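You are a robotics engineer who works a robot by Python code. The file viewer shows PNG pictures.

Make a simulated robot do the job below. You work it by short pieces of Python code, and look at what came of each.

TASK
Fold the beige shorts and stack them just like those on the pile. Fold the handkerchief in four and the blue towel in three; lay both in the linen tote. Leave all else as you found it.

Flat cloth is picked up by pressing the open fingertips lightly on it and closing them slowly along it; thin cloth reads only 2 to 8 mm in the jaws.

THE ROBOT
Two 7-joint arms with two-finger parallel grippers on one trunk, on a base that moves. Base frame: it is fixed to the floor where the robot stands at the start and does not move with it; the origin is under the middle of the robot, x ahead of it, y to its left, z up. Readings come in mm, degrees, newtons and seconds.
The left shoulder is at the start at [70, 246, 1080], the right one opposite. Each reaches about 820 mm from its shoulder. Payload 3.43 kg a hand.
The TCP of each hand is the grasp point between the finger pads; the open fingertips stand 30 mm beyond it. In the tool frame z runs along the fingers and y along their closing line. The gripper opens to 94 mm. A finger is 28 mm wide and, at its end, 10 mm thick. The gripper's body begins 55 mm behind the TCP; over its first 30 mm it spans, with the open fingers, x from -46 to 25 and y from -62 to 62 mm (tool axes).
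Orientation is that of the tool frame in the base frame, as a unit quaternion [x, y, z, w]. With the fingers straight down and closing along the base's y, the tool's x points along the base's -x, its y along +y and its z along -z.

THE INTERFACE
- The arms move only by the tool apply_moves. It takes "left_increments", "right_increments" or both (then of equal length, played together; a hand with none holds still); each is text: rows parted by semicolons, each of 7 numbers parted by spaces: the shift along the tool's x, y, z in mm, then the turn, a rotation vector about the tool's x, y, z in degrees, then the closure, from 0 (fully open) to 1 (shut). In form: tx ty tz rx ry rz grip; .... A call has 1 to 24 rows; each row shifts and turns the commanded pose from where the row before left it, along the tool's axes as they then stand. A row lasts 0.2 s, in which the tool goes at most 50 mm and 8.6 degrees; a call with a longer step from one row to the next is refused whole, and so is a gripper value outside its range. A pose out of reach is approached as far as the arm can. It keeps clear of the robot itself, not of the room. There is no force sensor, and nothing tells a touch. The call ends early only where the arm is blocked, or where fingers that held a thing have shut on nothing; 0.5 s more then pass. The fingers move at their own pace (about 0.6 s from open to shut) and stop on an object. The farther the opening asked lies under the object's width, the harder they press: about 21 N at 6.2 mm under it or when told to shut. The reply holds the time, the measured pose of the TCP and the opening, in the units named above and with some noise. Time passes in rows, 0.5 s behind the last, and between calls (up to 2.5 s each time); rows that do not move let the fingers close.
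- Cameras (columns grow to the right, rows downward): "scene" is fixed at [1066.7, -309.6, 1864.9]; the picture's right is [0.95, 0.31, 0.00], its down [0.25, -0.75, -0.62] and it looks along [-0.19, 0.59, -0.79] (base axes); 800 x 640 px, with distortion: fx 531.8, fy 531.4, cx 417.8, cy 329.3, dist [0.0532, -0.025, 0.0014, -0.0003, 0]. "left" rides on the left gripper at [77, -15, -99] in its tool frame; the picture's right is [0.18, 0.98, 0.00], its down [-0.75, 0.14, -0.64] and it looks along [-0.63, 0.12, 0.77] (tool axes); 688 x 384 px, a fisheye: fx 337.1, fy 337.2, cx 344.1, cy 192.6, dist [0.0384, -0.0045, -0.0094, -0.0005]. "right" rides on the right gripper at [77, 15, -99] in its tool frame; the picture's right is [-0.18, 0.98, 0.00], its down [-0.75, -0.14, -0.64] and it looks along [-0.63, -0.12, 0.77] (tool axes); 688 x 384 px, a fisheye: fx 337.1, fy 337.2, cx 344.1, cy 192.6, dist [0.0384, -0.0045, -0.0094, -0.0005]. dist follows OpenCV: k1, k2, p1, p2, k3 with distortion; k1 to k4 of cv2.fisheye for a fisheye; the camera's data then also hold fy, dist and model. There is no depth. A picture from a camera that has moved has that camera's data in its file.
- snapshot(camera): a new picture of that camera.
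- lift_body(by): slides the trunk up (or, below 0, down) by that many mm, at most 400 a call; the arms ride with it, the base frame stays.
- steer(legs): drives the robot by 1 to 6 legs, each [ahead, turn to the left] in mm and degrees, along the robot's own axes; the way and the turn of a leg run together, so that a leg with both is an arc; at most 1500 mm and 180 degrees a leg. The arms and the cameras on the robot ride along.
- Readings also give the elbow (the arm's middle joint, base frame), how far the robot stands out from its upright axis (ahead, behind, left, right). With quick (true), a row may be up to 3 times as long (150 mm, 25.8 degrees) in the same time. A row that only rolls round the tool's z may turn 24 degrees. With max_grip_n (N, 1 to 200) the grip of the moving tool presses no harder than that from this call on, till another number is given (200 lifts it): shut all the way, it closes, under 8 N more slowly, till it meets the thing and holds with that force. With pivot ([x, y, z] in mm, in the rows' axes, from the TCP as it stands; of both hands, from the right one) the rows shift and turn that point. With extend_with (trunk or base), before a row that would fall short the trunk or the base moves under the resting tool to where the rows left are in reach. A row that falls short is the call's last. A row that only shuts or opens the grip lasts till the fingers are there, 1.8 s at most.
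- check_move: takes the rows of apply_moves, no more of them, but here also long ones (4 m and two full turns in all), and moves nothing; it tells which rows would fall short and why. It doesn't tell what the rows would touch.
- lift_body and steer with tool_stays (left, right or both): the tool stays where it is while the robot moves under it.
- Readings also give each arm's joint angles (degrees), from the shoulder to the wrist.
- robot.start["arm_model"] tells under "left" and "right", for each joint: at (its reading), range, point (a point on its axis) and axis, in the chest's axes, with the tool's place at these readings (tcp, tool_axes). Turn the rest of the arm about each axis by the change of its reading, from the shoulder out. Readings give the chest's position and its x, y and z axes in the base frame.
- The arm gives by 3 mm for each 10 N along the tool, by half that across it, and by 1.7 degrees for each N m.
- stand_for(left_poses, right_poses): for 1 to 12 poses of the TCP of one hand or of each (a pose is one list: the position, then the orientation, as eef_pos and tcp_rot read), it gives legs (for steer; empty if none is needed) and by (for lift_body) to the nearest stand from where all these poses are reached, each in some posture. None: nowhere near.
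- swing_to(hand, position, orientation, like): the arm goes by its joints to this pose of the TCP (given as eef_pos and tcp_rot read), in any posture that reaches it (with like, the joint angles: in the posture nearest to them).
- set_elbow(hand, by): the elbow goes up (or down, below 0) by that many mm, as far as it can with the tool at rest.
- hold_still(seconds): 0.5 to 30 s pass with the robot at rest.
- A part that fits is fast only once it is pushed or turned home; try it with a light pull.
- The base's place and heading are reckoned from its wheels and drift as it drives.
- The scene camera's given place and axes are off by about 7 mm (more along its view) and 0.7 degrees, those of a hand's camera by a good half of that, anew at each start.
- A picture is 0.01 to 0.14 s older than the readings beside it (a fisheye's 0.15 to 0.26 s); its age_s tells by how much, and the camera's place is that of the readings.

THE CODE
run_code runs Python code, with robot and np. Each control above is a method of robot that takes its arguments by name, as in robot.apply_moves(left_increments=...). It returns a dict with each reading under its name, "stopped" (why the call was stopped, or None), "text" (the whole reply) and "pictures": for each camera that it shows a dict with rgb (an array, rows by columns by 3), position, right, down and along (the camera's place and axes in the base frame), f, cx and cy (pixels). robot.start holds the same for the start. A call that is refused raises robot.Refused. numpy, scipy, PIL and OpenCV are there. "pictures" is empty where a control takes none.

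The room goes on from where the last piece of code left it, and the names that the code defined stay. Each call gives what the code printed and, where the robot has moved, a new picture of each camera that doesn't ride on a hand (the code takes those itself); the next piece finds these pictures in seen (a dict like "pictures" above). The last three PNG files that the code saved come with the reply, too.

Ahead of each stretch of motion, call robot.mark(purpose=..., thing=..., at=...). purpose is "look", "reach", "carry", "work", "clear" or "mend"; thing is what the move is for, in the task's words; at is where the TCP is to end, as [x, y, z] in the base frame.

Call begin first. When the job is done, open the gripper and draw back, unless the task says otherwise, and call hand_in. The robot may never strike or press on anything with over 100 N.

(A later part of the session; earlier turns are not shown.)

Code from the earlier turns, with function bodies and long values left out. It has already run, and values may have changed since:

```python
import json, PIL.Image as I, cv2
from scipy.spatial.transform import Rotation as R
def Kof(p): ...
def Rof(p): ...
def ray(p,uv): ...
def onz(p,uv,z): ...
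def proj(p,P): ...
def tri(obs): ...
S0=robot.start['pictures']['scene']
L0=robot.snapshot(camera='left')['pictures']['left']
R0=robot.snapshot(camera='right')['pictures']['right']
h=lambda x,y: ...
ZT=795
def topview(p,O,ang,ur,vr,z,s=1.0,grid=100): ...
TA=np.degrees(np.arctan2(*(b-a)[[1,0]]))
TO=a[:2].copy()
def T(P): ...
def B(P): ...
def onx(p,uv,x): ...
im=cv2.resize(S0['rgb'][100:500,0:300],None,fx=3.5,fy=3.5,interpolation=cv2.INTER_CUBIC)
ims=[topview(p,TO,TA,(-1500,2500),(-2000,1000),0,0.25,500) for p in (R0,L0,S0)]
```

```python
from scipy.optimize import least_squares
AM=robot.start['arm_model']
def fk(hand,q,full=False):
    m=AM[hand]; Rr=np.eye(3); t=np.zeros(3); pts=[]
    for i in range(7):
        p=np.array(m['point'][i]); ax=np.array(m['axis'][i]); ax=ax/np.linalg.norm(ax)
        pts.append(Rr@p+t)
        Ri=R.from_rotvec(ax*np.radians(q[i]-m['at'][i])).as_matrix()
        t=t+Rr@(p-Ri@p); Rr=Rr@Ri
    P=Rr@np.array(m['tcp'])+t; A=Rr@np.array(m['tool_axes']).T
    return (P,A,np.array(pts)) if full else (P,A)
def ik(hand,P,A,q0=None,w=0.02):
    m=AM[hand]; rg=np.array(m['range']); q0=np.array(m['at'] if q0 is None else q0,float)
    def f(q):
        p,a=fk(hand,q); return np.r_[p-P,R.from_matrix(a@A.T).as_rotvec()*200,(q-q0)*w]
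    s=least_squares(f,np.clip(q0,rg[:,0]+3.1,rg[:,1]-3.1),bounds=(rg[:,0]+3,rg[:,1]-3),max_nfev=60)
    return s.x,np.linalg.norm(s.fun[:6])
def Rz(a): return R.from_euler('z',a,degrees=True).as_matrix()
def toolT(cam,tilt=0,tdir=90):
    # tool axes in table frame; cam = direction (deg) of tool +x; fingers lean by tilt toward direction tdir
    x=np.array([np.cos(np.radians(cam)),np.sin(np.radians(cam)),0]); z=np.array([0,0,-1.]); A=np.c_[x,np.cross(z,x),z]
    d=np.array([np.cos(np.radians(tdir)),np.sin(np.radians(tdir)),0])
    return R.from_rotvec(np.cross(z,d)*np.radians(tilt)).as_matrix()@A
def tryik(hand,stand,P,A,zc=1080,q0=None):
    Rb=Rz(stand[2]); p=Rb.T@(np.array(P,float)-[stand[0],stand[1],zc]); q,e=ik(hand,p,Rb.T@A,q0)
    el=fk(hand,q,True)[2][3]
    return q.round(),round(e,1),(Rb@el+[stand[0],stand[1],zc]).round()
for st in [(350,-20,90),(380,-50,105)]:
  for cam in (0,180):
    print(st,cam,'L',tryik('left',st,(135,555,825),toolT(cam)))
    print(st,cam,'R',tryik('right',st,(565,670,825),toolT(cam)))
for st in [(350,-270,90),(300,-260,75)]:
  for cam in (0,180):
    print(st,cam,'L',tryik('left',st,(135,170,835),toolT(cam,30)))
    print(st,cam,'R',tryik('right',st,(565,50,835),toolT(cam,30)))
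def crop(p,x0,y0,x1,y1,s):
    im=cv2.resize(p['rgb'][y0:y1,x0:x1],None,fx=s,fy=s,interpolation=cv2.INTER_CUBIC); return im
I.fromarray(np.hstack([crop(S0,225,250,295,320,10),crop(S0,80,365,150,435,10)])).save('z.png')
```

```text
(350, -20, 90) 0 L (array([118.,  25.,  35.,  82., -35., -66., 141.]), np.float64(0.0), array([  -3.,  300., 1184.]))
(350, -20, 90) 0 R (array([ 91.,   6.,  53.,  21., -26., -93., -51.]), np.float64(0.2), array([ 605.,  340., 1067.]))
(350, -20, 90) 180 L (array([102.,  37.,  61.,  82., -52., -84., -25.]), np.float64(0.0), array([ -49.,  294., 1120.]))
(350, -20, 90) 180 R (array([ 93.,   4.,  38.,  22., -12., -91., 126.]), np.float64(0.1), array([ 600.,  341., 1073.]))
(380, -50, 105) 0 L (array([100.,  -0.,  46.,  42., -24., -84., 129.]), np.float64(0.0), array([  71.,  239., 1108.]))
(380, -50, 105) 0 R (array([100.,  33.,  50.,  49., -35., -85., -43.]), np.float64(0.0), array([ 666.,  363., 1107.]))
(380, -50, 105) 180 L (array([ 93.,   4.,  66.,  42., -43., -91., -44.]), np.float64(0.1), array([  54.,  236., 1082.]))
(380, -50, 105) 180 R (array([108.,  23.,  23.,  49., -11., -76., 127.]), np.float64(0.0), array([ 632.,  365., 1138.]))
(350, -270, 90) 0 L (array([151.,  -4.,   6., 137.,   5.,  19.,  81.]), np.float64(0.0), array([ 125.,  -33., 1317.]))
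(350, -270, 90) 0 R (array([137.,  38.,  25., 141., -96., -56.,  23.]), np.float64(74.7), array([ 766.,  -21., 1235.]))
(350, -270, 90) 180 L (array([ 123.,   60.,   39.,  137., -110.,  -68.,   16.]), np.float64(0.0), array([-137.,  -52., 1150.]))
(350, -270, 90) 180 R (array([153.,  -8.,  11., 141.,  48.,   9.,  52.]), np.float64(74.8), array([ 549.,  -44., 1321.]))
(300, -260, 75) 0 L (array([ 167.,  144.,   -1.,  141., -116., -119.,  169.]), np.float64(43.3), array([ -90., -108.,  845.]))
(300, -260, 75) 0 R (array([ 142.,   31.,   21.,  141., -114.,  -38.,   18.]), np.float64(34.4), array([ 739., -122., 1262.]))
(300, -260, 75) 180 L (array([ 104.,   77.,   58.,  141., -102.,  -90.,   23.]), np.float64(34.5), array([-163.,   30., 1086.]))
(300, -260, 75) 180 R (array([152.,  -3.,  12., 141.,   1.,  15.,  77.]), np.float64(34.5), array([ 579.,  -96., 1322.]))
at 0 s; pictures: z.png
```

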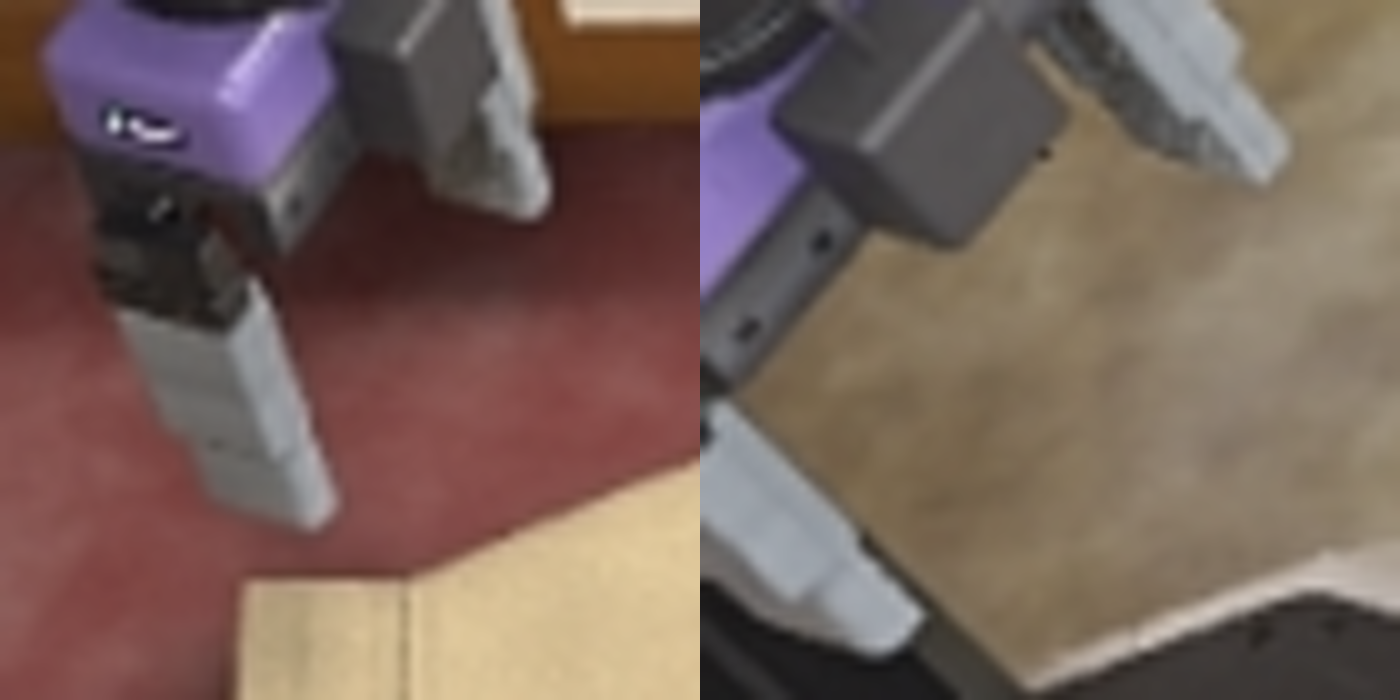

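```python
def adj(p,d):
    q=dict(p); M=Rof(p); M2=R.from_rotvec(np.radians(d[3:6])).as_matrix()@M
    q['position']=np.array(p['position'],float)+M.T@d[:3]; q['right'],q['down'],q['along']=M2; return q
def pose(r,hand): return np.array(r[hand+'_eef_pos'],float),R.from_quat(r[hand+'_tcp_rot']).as_matrix()
pl,Al=pose(robot.start,'left'); pr,Ar=pose(robot.start,'right')
cl=lambda X,Y:(225+(X+.5)/10-.5,250+(Y+.5)/10-.5); cr=lambda X,Y:(80+(X+.5)/10-.5,365+(Y+.5)/10-.5)
known=[('S',pl+Al@[-13,-55,29],cl(315,530)),('S',pl+Al@[13,-55,29],cl(212,497)),('S',pl+Al@[-13,-47,30],cl(338,510)),
('S',pl+Al@[-13,47,30],cl(530,220)),('S',pl+Al@[13,47,30],cl(430,190)),('S',pl+Al@[-13,55,29],cl(552,198)),
('S',pr+Ar@[-13,47,30],cr(565,186)),('S',pr+Ar@[-13,55,29],cr(590,155)),('S',pr+Ar@[-13,-55,29],cr(180,660)),('S',pr+Ar@[-13,-47,30],cr(225,622)),
('L',pl+Al@[14,-47,30],h(485,197)),('L',pl+Al@[-14,-47,30],h(484,298)),('L',pl+Al@[14,47,30],h(897,266)),('L',pl+Al@[-14,47,30],h(863,345)),
('R',pr+Ar@[14,47,30],h(884,195)),('R',pr+Ar@[14,-47,30],h(469,267)),('R',pr+Ar@[-14,-47,30],h(504,350))]
cams={'S':S0,'L':L0,'R':R0}
for c,P,uv in known: print(c,proj(cams[c],P)[0]-uv)
free=[{'S':h(529,746),'L':h(291,229),'R':h(1113,295)},{'S':h(444,902),'L':h(4,246),'R':h(782,374)},
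{'S':h(531,616),'L':h(730,62),'R':h(1349,150)},{'S':h(484,906),'L':h(44,295),'R':h(803,412)},{'S':h(883,709),'R':h(1374,480)},{'S':h(908,996),'R':h(1174,582)}]
for f in free: print(tri([(cams[c],uv) for c,uv in f.items()]))
I.fromarray(np.hstack([crop(R0,540,220,688,384,6),np.pad(crop(S0,495,255,630,335,6),((0,984-480),(0,0),(0,0)))])).save('z.png')
```

```text
S [-2.3  6.3]
S [-2.   6.9]
S [-2.8  6.1]
S [-3.   7.4]
S [-2.6  7.9]
S [-3.8  7. ]
S [-2.5  7.8]
S [-2.5  7.3]
S [-0.2  6.1]
S [-1.5  6.3]
L [-0.6 -2. ]
L [-1.   1.9]
L [ 4.1 -1.2]
L [1.1 7.2]
R [ 5.2 -2. ]
R [ 0.9 -1.9]
R [3.7 4.7]
(array([504.5, 229.4, 806. ]), [11.5, 1.8, 10.9])
(array([520. ,  25.9, 816. ]), [8.0, 3.6, 9.6])
(array([413.4, 405. , 808.6]), [14.3, 5.3, 11.1])
(array([558.1,  36.9, 807.2]), [8.7, 3.8, 10.7])
(array([815.5, 557.4, 764.4]), [99.7, 99.7])
(array([943.1, 270.6, 743.7]), [156.2, 156.2])
at 0 s; pictures: z.png
```

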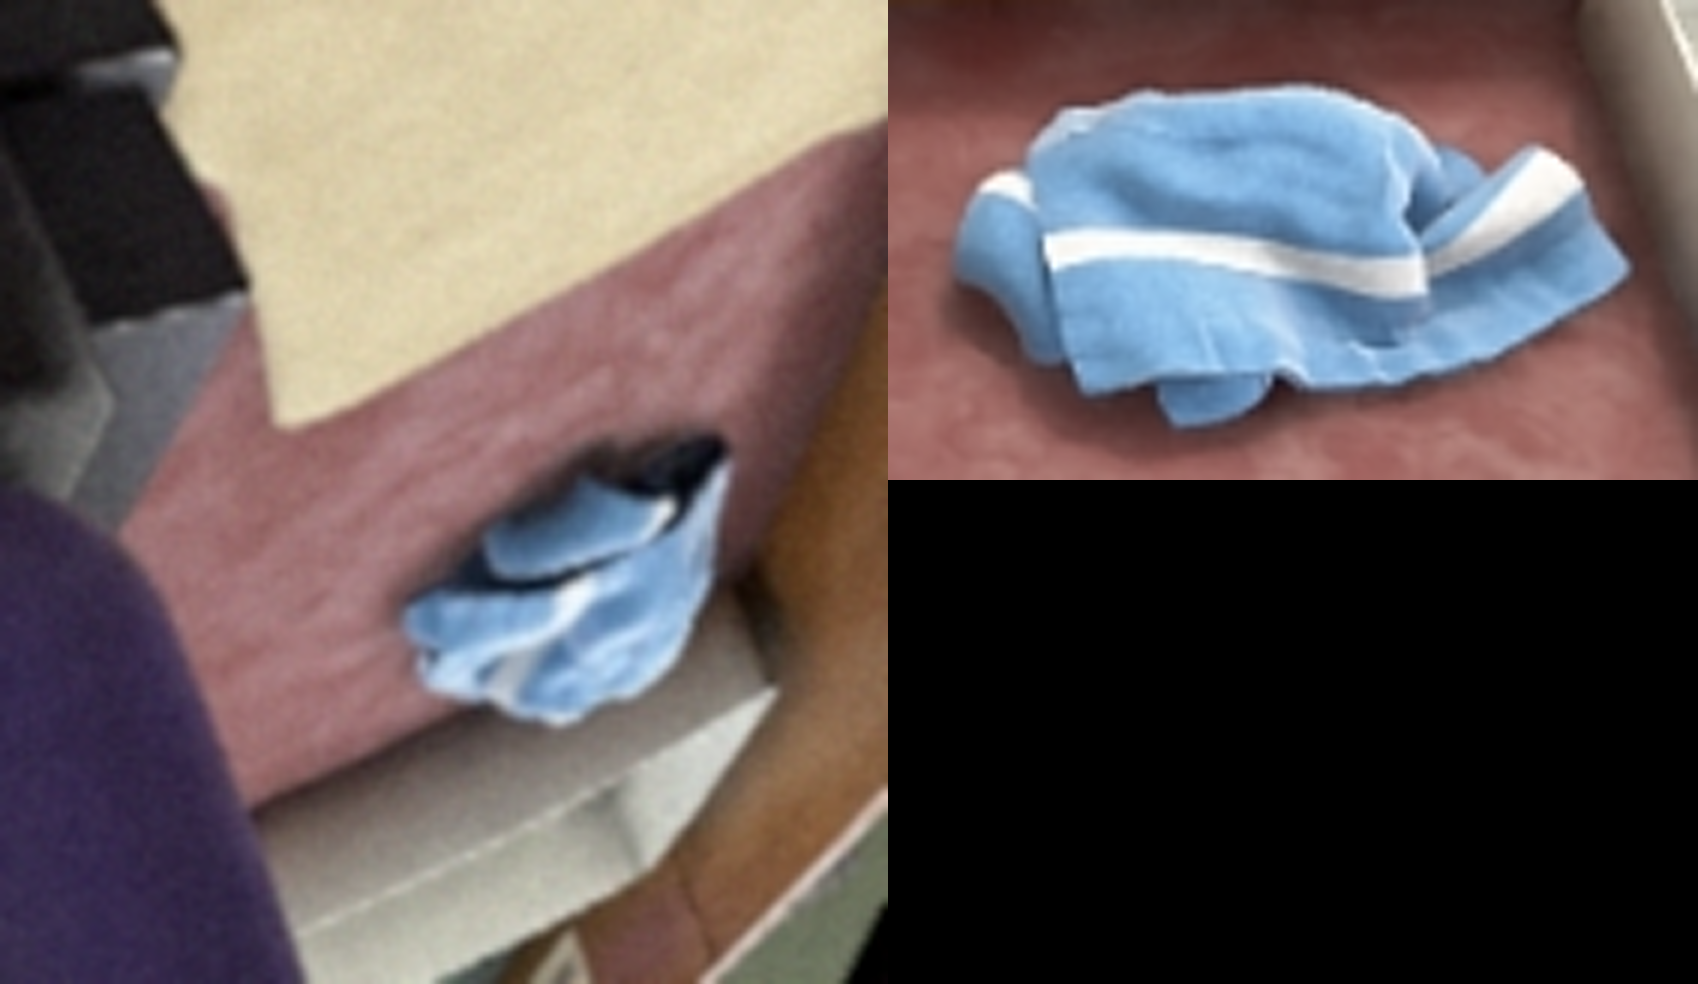

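```python
free=free[:4]+[{'S':h(883,709),'R':(540+278/6-.5,220+430/6-.5)},{'S':(480+553/4-.5,220+63/4-.5),'R':(540+778/6-.5,220+690/6-.5)}]
# table edge lines (z=table): left edge in S and R, back edge in S and L, front edge in S and R
edges={'left':{'S':[h(299,1062),h(436,530)],'R':[h(488,306),h(1045,2)]},'front':{'S':[h(400,1061),h(1598,1007)],'R':[h(503,390),h(612,495)]},'back':{'S':[h(600,524),h(1222,503)],'L':[h(1138,10),h(1075,440)]}}
def res(x):
    cs={c:adj(cams[c],x[6*i:6*i+6]) for i,c in enumerate('SLR')}; zt=x[18]; r=[]
    for c,P,uv in known: r+=list((proj(cs[c],P)[0]-uv)/(0.8 if c=='S' else 2.5))
    for i,f in enumerate(free):
        for c,uv in f.items(): r+=list((proj(cs[c],x[19+3*i:22+3*i])[0]-uv)/(0.7 if c=='S' else 1.2))
    for e in edges.values():
        a,b=onz(cs['S'],e['S'],zt); n=np.cross(b-a,[0,0,1]); n/=np.linalg.norm(n)
        for c in e:
            if c!='S': r+=list((onz(cs[c],e[c],zt)-a)@n/2.5)
    r+=list(x[:3]/5)+list(x[3:6]/.5)+list(x[6:9]/2.5)+list(x[9:12]/.3)+list(x[12:15]/2.5)+list(x[15:18]/.3)
    return np.array(r)
x0=np.r_[np.zeros(18),795,np.ravel([tri([(cams[c],uv) for c,uv in f.items()])[0] for f in free])]
s=least_squares(res,x0,loss='soft_l1'); np.set_printoptions(precision=2)
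print(s.x[:18].reshape(3,6),s.x[18],s.x[19:].reshape(-1,3)); print(s.fun.round(1))
CAL={'scene':s.x[:6],'left':s.x[6:12],'right':s.x[12:18]}
```

```text
[[-1.39 -2.12 10.27  0.72  0.32  0.37]
 [ 0.9   1.12 -4.33  0.03  0.21 -0.35]
 [ 0.55  0.34 -2.73 -0.12 -0.56  0.23]] 794.8173346659368 [[ 503.25  225.05  803.75]
 [ 520.21   21.04  813.57]
 [ 410.25  401.63  805.43]
 [ 558.3    32.27  805.23]
 [ 879.56  411.03  800.39]
 [1223.25  882.18  875.56]]
[ 0.3 -0.8  0.6 -0.1 -0.3 -1.1 -0.3  0.3  0.1  1.  -1.2 -0.1 -0.8  0.9 -0.9  0.2  1.8 -1.3  0.2 -1.   0.4 -0.5  0.4  0.5  0.1 -1.1 -0.7  1.8 -0.3  0.  -0.6
 -0.6  0.3  1.8 -0.1  0.2  0.1  0.1  0.1 -0.   0.3 -0.  -0.2 -0.3  0.   0.2  0.2 -0.1 -0.2  0.3  0.3 -1.   0.4  0.4 -0.7 -0.2  0.6 -0.1  0.  -0.  -0.1 -0.
 -0.  -0.1 -0.2 -0.1  0.1 -0.7  0.2 -0.1  0.9  0.3 -0.3 -0.4  2.1  1.4  0.6  0.7  0.4  0.4 -1.7  0.1  0.7 -1.2  0.2  0.1 -1.1 -0.4 -1.9  0.8]
at 0 s; pictures: none, as the robot has not moved
```

```python
np.set_printoptions(precision=1)
SC=adj(S0,CAL['scene'])
a,b=onz(SC,[h(297,1066),h(1598,1007)],ZT); c,d=onz(SC,[h(436,530),h(1222,503)],ZT)
TA=np.degrees(np.arctan2(*(b-a)[[1,0]])); TO=a[:2].copy(); print(TA,TO,T([c,d]),T([0,0,0]))
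print(T(s.x[19:].reshape(-1,3)))
I.fromarray(topview(SC,TO,TA,(0,760),(0,760),801,1.6,50)).save('top.png')
I.fromarray(topview(SC,TO,TA,(1050,1500),(-30,400),825,2.4,50)).save('top2.png')
```

```text
21.453346207257947 [ 468.4 -163.8] [[  -0.   717.5  795. ]
 [1095.8  719.1  795. ]] [-376.   323.8    0. ]
[[ 174.7  349.2  803.8]
 [ 115.9  153.1  813.6]
 [ 152.7  547.5  805.4]
 [ 155.4  149.6  805.2]
 [ 593.   384.7  800.4]
 [1085.2  697.5  875.6]]
at 0 s; pictures: top.png, top2.png
```

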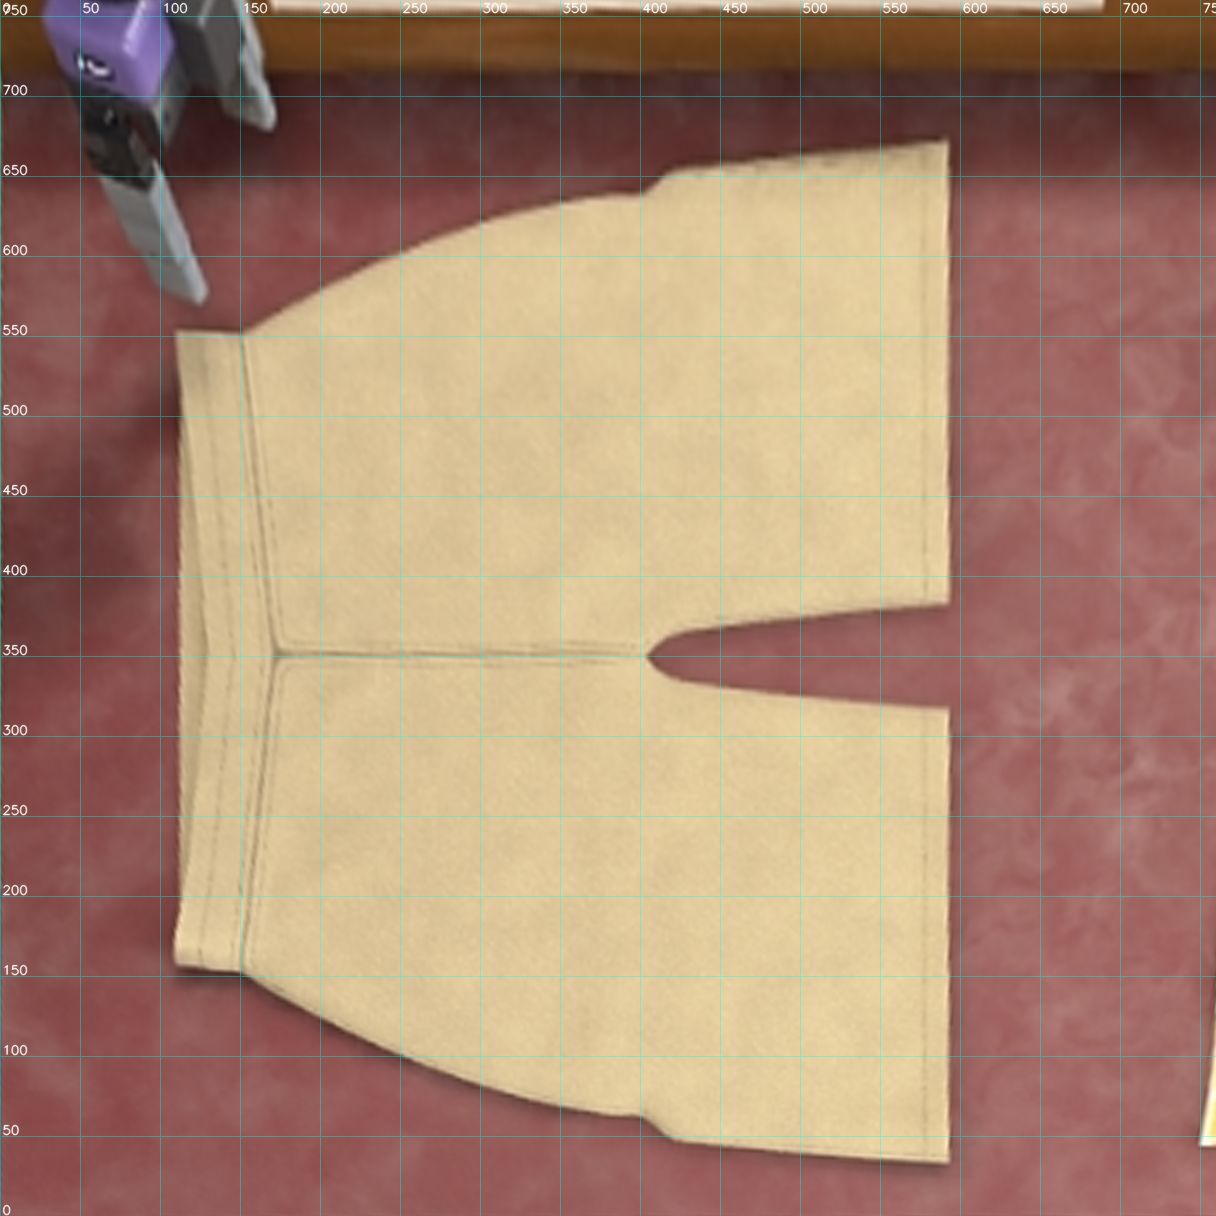

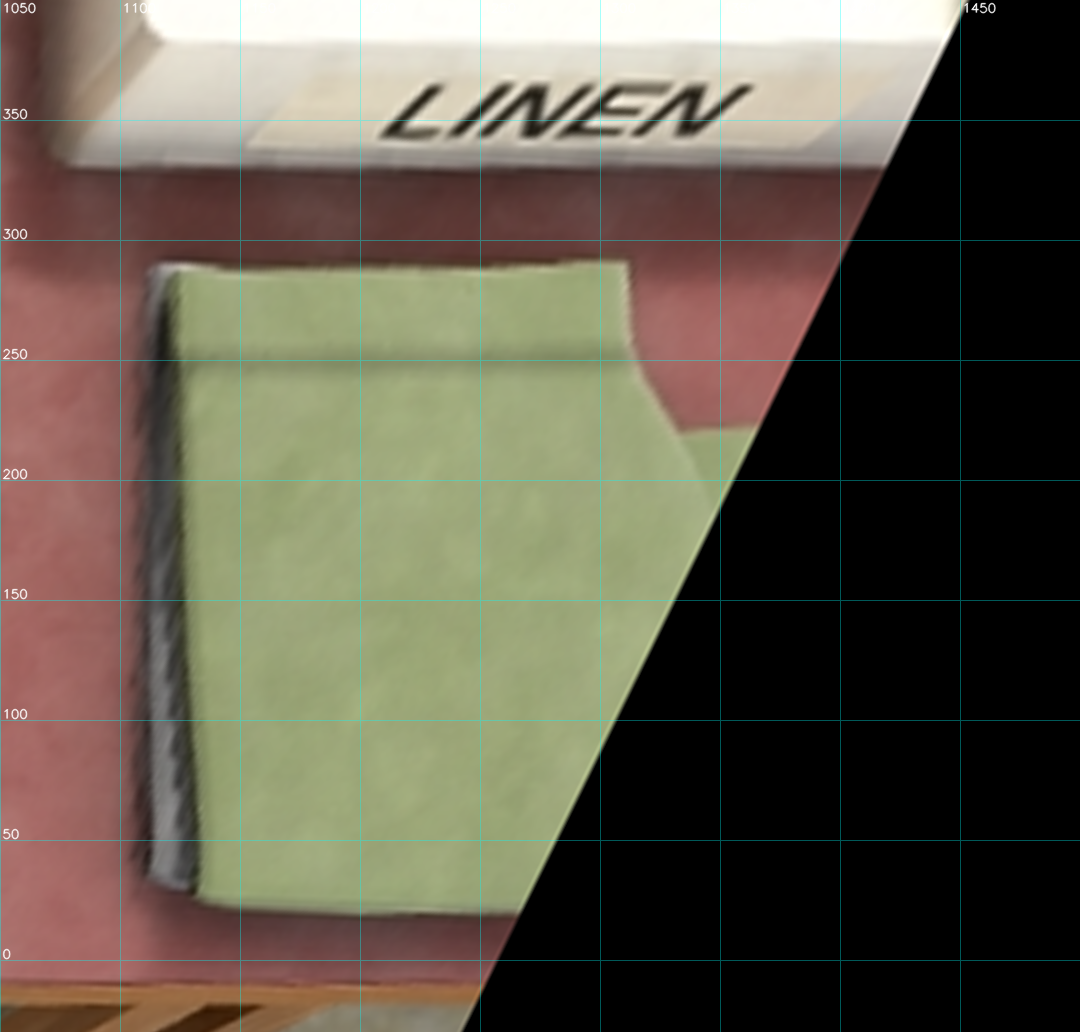

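```python
def ony_T(p,uv,v):
    d=ray(p,uv)[0]; o=np.array(p['position']); a=T(o); b=T(o+d*1000); t=(v-a[1])/(b[1]-a[1]); return a+(b-a)*t
print('board top',ony_T(SC,h(395,431),718),ony_T(SC,h(1000,410),718))
print('legs',T(onz(SC,[h(527,1122),h(550,1120),h(1373,1082),h(1398,1080),h(1422,1080),h(1447,1078)],0)))
ST={'r':robot.start}
def show(r):
    ST['r']=r
    x,y,hd=r['robot x, y, heading']
    print('t',r['time_s'],'stopped',r['stopped'],'base',T([x,y,0])[:2],round(hd-TA,1),'chest z',r['chest position'][2])
    for hnd in('left','right'):
        print(' ',hnd,T(r[hnd+'_eef_pos']),'w',r[hnd+'_gripper_width'],'q',r[hnd+'_joint angles'],'elb',T(r[hnd+'_elbow']))
robot.mark(purpose='reach',thing='beige shorts',at=B([135,530,900]).tolist())
r=robot.steer(legs=[[0,-68.6],[474,0],[1109,180]]); show(r); print(r['text'])
```

```text
board top [  1.7 718.  969.3] [760.1 718.  975.3]
legs [[  19.4  147.8    0. ]
 [  56.4  148.7    0. ]
 [1419.4  149.1    0. ]
 [1461.7  150.8    0. ]
 [1501.1  149.5    0. ]
 [1543.5  151.3    0. ]]
t 13.0 stopped None base [ 315.5 -134.3] 93.3 chest z 1079.9
  left [-97.9 280.7 945.2] w 94.1 q [149.7, 78.0, 34.4, 112.2, -44.3, -108.6, 63.5] elb [-215.6  -33.6 1134. ]
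  right [ 303.1  223.3 1000.7] w 94.1 q [152.5, 11.2, 54.0, 114.0, -12.5, -72.5, 86.0] elb [ 583.    98.4 1328. ]
time_s: 13.0
left_eef_pos: [274.6, 61.6, 945.2]
left_tcp_rot: [0.842, -0.54, 0.0, 0.0]
left_gripper_width: 94.1
left_joint angles: [149.7, 78.0, 34.4, 112.2, -44.3, -108.6, 63.5]
left_elbow: [280.0, -274.0, 1134.0]
right_eef_pos: [668.8, 154.8, 1000.7]
right_tcp_rot: [0.842, -0.539, 0.0, 0.0]
right_gripper_width: 94.1
right_joint angles: [152.5, 11.2, 54.0, 114.0, -12.5, -72.5, 86.0]
right_elbow: [975.0, 141.0, 1328.0]
trunk travel left (down, up): [-660.0, 180.0]
robot x, y, heading: [811.1, -173.5, 114.8]
stands out: [500.0, 270.0, 600.0, 350.0]
chest position: [812.4, -173.4, 1079.9]
chest axes: [[-0.4156, 0.9096, -0.0002], [-0.9096, -0.4156, -0.0002], [-0.0002, 0.0001, 1.0]]
cut short: leg 3
at 13 s; pictures: scene
```

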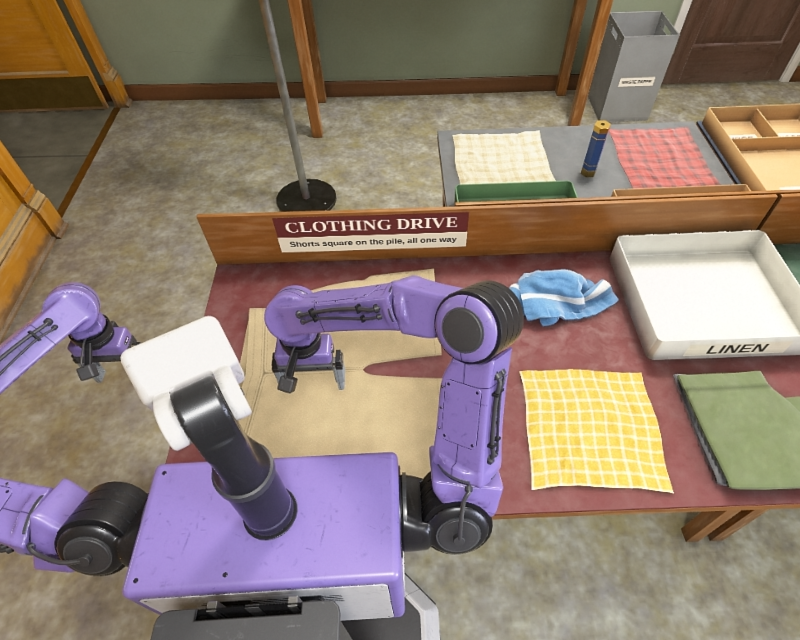

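```python
OFF=np.zeros(3); OFFC=np.zeros(2)   # drift: true = Rz(th)(told-OFFC)+OFFC+(dx,dy), table frame
T0,B0=T,B
def T(P):
    P=T0(P); o=P.copy(); M=Rz(OFF[2])[:2,:2]; o[...,:2]=(P[...,:2]-OFFC)@M.T+OFFC+OFF[:2]; return o
def B(P):
    P=np.array(P,float); o=P.copy(); M=Rz(OFF[2])[:2,:2]; o[...,:2]=(P[...,:2]-OFFC-OFF[:2])@M+OFFC; return B0(o)
def RT(): return Rz(-TA+OFF[2])
def camT(p,name):
    q=adj(p,CAL[name]); M=Rz(-TA) if name=='scene' else RT()
    q['position']=(T0 if name=='scene' else T)(q['position'])
    for k in('right','down','along'): q[k]=M@q[k]
    q['raw']=p; q['name']=name
    return q
def snap(name):
    r=robot.snapshot(camera=name); ST['r']=r if 'left_eef_pos' in r else ST['r']; return camT(r['pictures'][name],name)
def top(p,ur,vr,z,s=1.5,grid=50): return topview(p,(0,0),0,ur,vr,z,s,grid)
def save(n,im): I.fromarray(im).save(n+'.png')
def up(p,s=2): return cv2.resize(p['rgb'],None,fx=s,fy=s,interpolation=cv2.INTER_CUBIC)
ST0=camT(S0,'scene')
L1=snap('left'); R1=snap('right'); S1=snap('scene')
save('a',np.vstack([up(L1),up(R1)]))
save('b',np.hstack([top(L1,(-50,650),(0,760),801,1.3),top(R1,(-50,650),(0,760),801,1.3)]))
```

```text
at 13 s; pictures: a.png, b.png
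```

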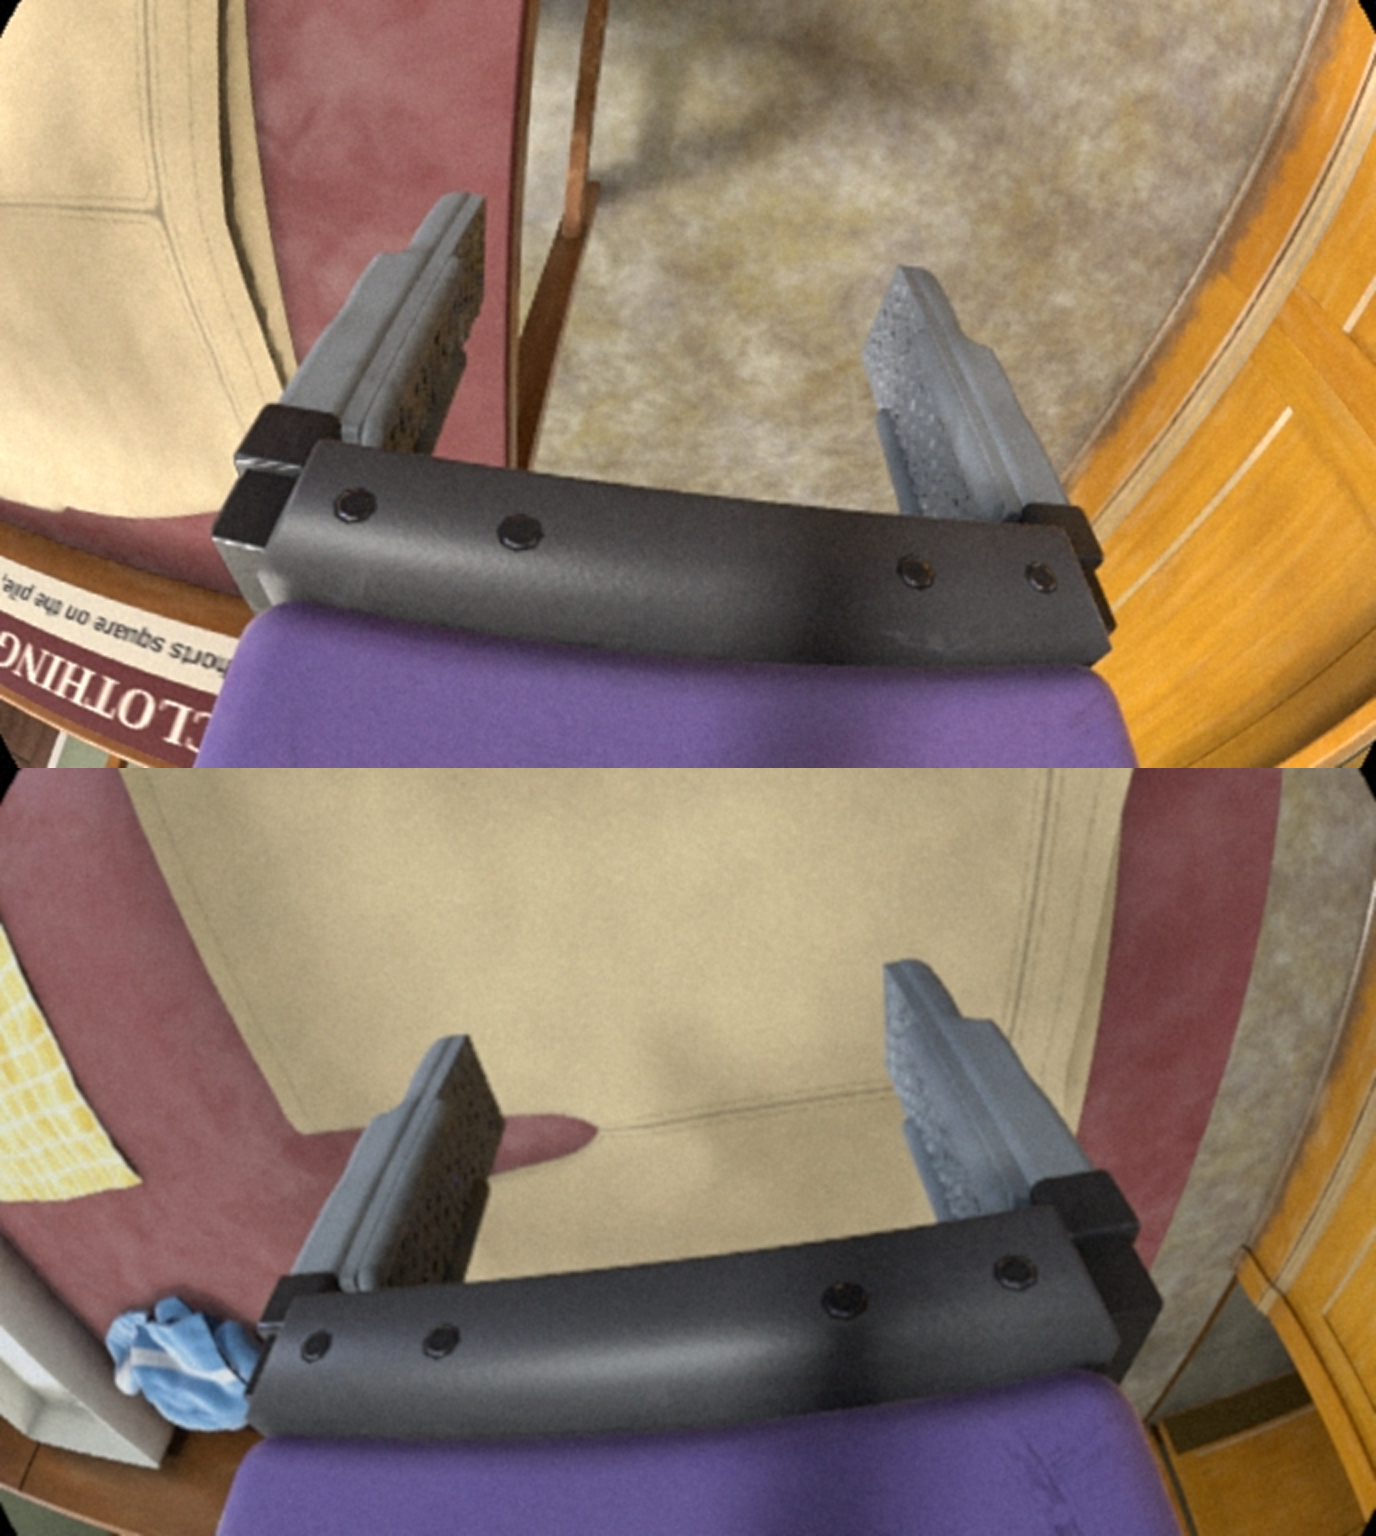

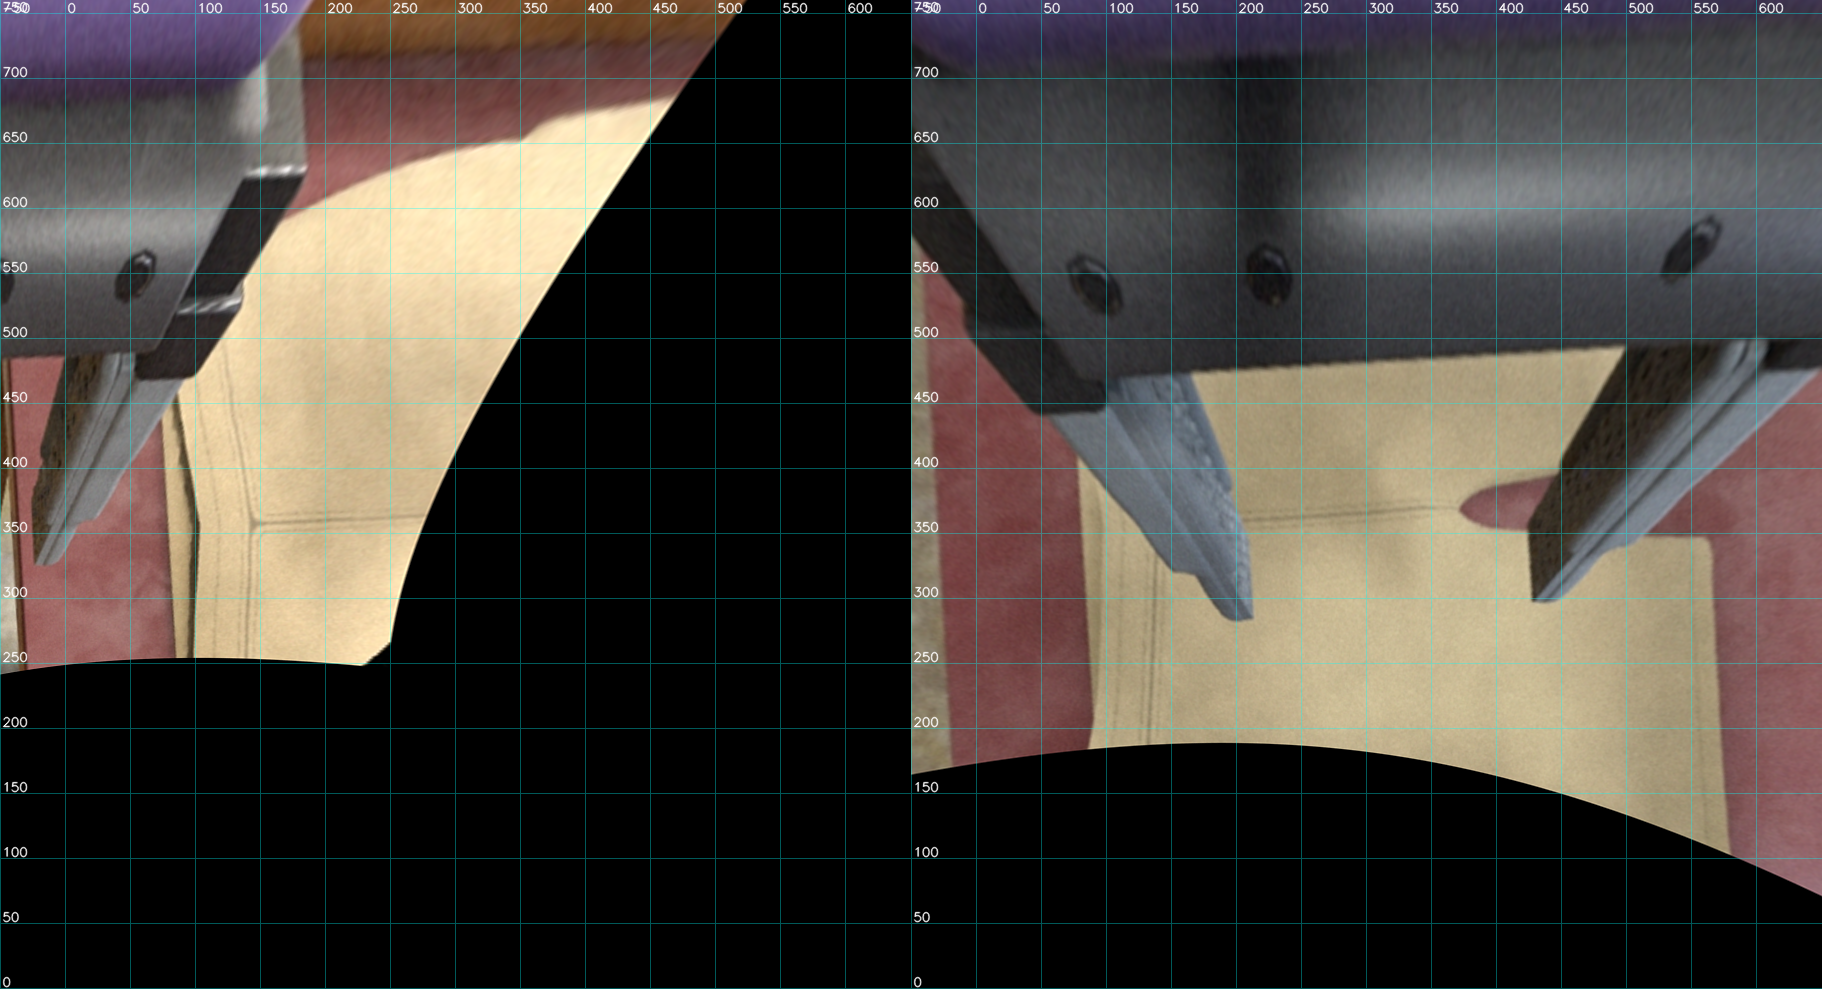

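```python
def reloc(obs,prior=(30,30,3)):
    global OFF,OFFC
    x,y,_=ST['r']['robot x, y, heading']; c=T0(np.array([x,y,0.]))[:2]
    t=T(np.array([x,y,0.]))[:2]; OFF=np.r_[t-c,OFF[2]]; OFFC=c; o0=OFF.copy()
    def f(o):
        OFF[:]=o; r=[]
        for p,uv,P in obs: r+=list(proj(camT(p['raw'],p['name']),P)[0]-uv)
        return np.r_[r,(o-o0)/prior]
    s=least_squares(f,o0.copy(),loss='soft_l1'); OFF[:]=s.x
    print('OFF',OFF.round(2).tolist(),'res',s.fun.round(1))
def re(p): return camT(p['raw'],p['name'])
HK=onz(ST0,[h(1040,742),h(1283,745),h(1347,987),h(1063,979)],797); print(HK)
reloc([(L1,h(159,213),(174.7,349.2,803.8)),(R1,h(598,362),(403,350,800)),(R1,h(302,366),(593,317,799)),(R1,h(140,414),HK[0]),(R1,h(160,700),(1085,697.5,875.6)),(L1,h(65,508),(402,639,801))])
show(ST['r'])
L1,R1=re(L1),re(R1)
ref=top(ST0,(-50,850),(0,760),801,1.0)
save('b',np.hstack([cv2.addWeighted(top(L1,(-50,850),(0,760),801,1.0),.5,ref,.5,0),cv2.addWeighted(top(R1,(-50,850),(0,760),801,1.0),.5,ref,.5,0)]))
```

```text
[[ 775.3  331.   797. ]
 [1058.2  314.6  797. ]
 [1033.4   27.5  797. ]
 [ 751.1   46.2  797. ]]
OFF [3.36, -15.82, -3.24] res [-1.1  0.1  0.2 -0.2 -0.4 -0.4  1.  -0.1 -0.7  0.   1.1  0.8  0.1 -0.5 -1.1]
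t 13.0 stopped None base [ 318.8 -150.2] 93.3 chest z 1079.9
  left [-70.4 287.5 945.2] w 94.1 q [149.7, 78.0, 34.4, 112.2, -44.3, -108.6, 63.5] elb [-205.7  -19.6 1134. ]
  right [ 326.7  207.6 1000.7] w 94.1 q [152.5, 11.2, 54.0, 114.0, -12.5, -72.5, 86.0] elb [ 599.1   67.1 1328. ]
at 13 s; pictures: b.png
```

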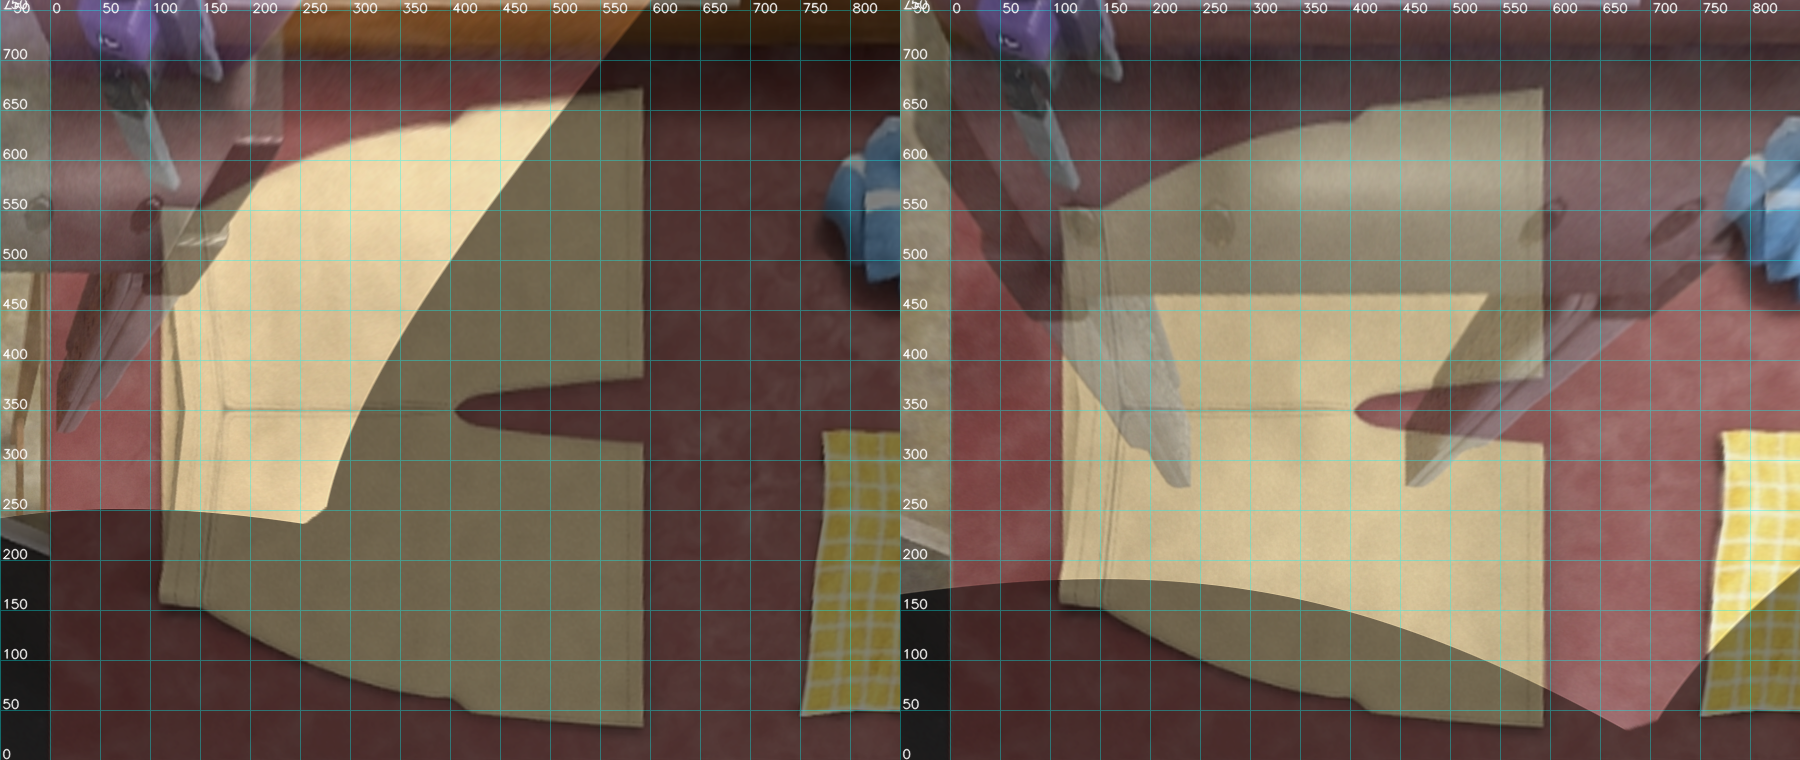

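```python
for z in(1130,1150,1170): print(z,onz(S1,[(165,465),(396,453),(127,592),(402,584)],z)[:,:2].round().tolist())
from scipy.spatial.transform import Slerp
from scipy.interpolate import PchipInterpolator
CMD={}; GR={'left':0.,'right':0.}
def cur(hand,r=None):
    r=r or ST['r']; p,A=pose(r,hand); return T(p),RT()@A
def show(r):
    ST['r']=r
    x,y,hd=r['robot x, y, heading']
    print('t',r['time_s'],'stopped',r['stopped'],'base',T([x,y,0])[:2],round(hd-TA+OFF[2],1),'chest z',r['chest position'][2])
    for hnd in('left','right'):
        p,A=cur(hnd)
        print(' ',hnd,p,'z-axis',A[:,2].round(2).tolist(),'cam',round(np.degrees(np.arctan2(A[1,0],A[0,0]))),'w',r[hnd+'_gripper_width'],'q',np.round(r[hnd+'_joint angles']).astype(int).tolist(),'elb',T(r[hnd+'_elbow']).round())
    ex=[l for l in r['text'].split('\n') if l.split(':')[0] not in r]
    if ex: print('  !!',ex)
def G(w): return float(np.clip(1-w/94,0,1))
def path(hand,wps,start=None):
    # wps: (n_rows,pos,rot,width); None keeps the last. smooth through the way points
    p,A=start or cur(hand); ts=[0]; ps=[p]; As=[A]; gs=[GR[hand]]
    for n,P,Q,w in wps:
        ts.append(ts[-1]+n); ps.append(ps[-1] if P is None else np.array(P,float)); As.append(As[-1] if Q is None else Q); gs.append(gs[-1] if w is None else G(w))
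    t=np.arange(ts[-1]+1)
    Ps=PchipInterpolator(ts,ps)(t) if len(ts)>2 else np.array([np.interp(t,ts,np.array(ps)[:,i]) for i in range(3)]).T
    return Ps,Slerp(ts,R.from_matrix(As))(t).as_matrix(),np.interp(t,ts,gs)
def rows(Ps,As,gs):
    o=[]
    for i in range(1,len(Ps)):
        o.append(np.r_[As[i-1].T@(Ps[i]-Ps[i-1]),np.degrees(R.from_matrix(As[i-1].T@As[i]).as_rotvec()),gs[i]])
    return np.array(o)
def txt(o): return '; '.join(' '.join('%.3f'%v for v in r) for r in o)
def move(L=None,Rr=None,check=False,start=None,**kw):
    a={}; ends={}
    for hand,w in(('left',L),('right',Rr)):
        if w is None: continue
        Ps,As,gs=path(hand,w,(start or {}).get(hand)); o=rows(Ps,As,gs); ends[hand]=(Ps[-1],As[-1],gs[-1]); a[hand+'_increments']=txt(o)
        if check: print(hand,len(o),'rows max',np.linalg.norm(o[:,:3],axis=1).max().round(1),np.linalg.norm(o[:,3:6],axis=1).max().round(1))
    if check:
        print(robot.check_move(**a)['text']); return
    r=robot.apply_moves(**a,**kw)
    for hand,e in ends.items(): GR[hand]=e[2]; CMD[hand]=e[:2]
    show(r)
    for hand,e in ends.items():
        p,A=cur(hand); print('  err',hand,p-e[0],np.degrees(R.from_matrix(A@e[1].T).magnitude()).round(1))
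    return r
def mark(purpose,thing,P): robot.mark(purpose=purpose,thing=thing,at=[float(round(v,1)) for v in B(np.array(P,float))])
print(tryik('left',(319,-30,90),(135,535,825),toolT(180)),tryik('right',(319,-30,90),(548,640,825),toolT(0)))
```

```text
1130 [[157.0, -16.0], [486.0, -15.0], [152.0, -179.0], [490.0, -189.0]]
1150 [[166.0, -25.0], [486.0, -24.0], [161.0, -184.0], [490.0, -194.0]]
1170 [[176.0, -34.0], [487.0, -33.0], [171.0, -188.0], [491.0, -198.0]]
(array([102.,  34.,  62.,  84., -53., -83., -21.]), np.float64(0.0), array([ -69.,  291., 1121.])) (array([ 97.,  17.,  54.,  42., -34., -87., -46.]), np.float64(0.0), array([ 626.,  324., 1097.]))
at 13 s; pictures: none, as the robot has not moved
```

```python
im=crop(S1,250,270,370,410,8); p,A=cur('right')
for zz in(-55,-85,-115):
  for yy in(-62,62):
    for xx in(25,-25):
        q=proj(S1,p+A@[xx,yy,zz])[0]; cv2.circle(im,(int((q[0]-250+.5)*8),int((q[1]-270+.5)*8)),4,(255,0,0) if xx>0 else (0,255,0),-1)
for yy in(-47,47):
    q=proj(S1,p+A@[14,yy,30])[0]; cv2.circle(im,(int((q[0]-250+.5)*8),int((q[1]-270+.5)*8)),4,(255,255,0),-1)
save('a',im)
```

```text
at 13 s; pictures: a.png
```

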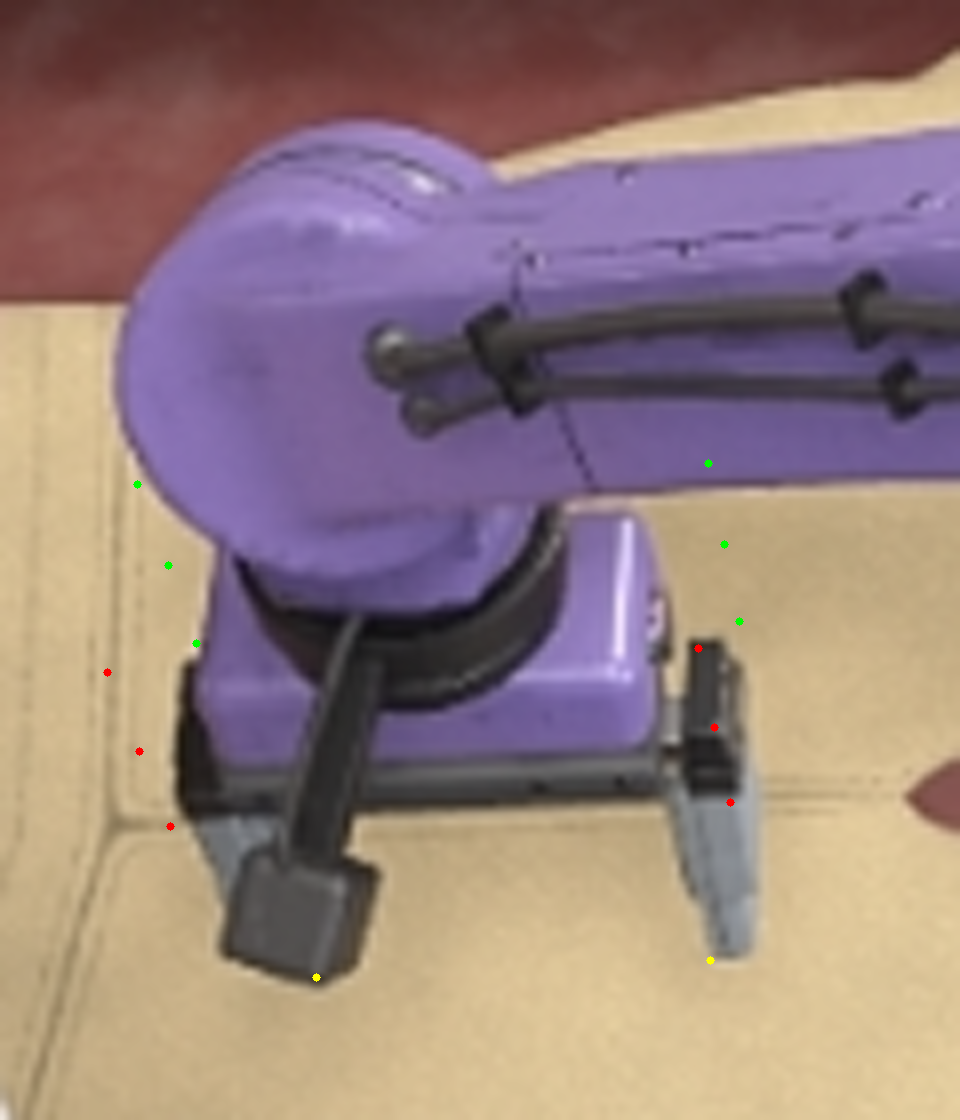

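```python
mark('reach','beige shorts',(135,528,880))
r=robot.steer(legs=[[120,0]]); show(r)
L=[(12,(135,528,880),toolT(180),52)]; Rr=[(7,(470,540,960),toolT(-35),60),(5,(555,640,880),toolT(0),52)]
move(L,Rr,check=True)
```

```text
t 14.9 stopped None base [319.3 -31.8] 89.8 chest z 1079.9
  left [-70.8 404.4 945.5] z-axis [0.0, 0.0, -1.0] cam -90 w 94.1 q [150, 78, 34, 112, -44, -109, 64] elb [-206.   98. 1134.]
  right [ 326.3  324.2 1001. ] z-axis [-0.0, 0.0, -1.0] cam -90 w 94.1 q [152, 11, 54, 114, -13, -72, 86] elb [ 599.  185. 1328.]
left 12 rows max 20.7 7.5
right 12 rows max 42.6 7.9
every row is in reach
at 15 s; pictures: scene
```

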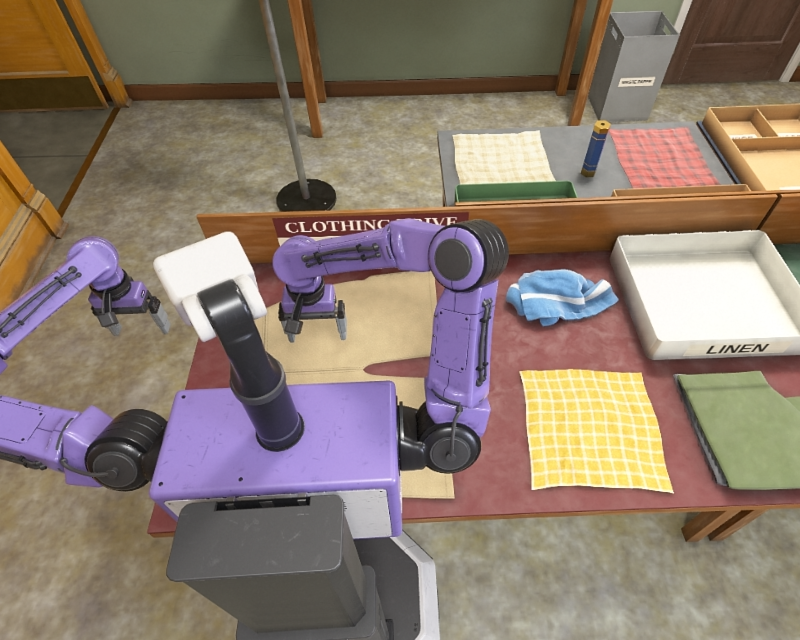

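```python
r=move(L,Rr)
L2=snap('left'); R2=snap('right')
save('a',np.vstack([up(L2),up(R2)]))
ref=top(ST0,(0,700),(300,760),801,1.3)
save('b',np.hstack([cv2.addWeighted(top(L2,(0,700),(300,760),801,1.3),.5,ref,.5,0),cv2.addWeighted(top(R2,(0,700),(300,760),801,1.3),.5,ref,.5,0)]))
```

```text
t 18.2 stopped None base [319.3 -31.8] 89.8 chest z 1079.0
  left [135.3 528.7 878.4] z-axis [-0.0, 0.0, -1.0] cam 180 w 52.1 q [110, 35, 60, 87, -46, -88, -20] elb [ -72.  278. 1152.]
  right [555.6 640.9 878.9] z-axis [-0.0, -0.0, -1.0] cam 0 w 50.9 q [100, 18, 61, 41, -35, -97, -42] elb [ 634.  318. 1112.]
  err left [ 0.3  0.7 -1.6] 0.3
  err right [ 0.6  0.9 -1.1] 0.3
at 18 s; pictures: scene, a.png, b.png
```

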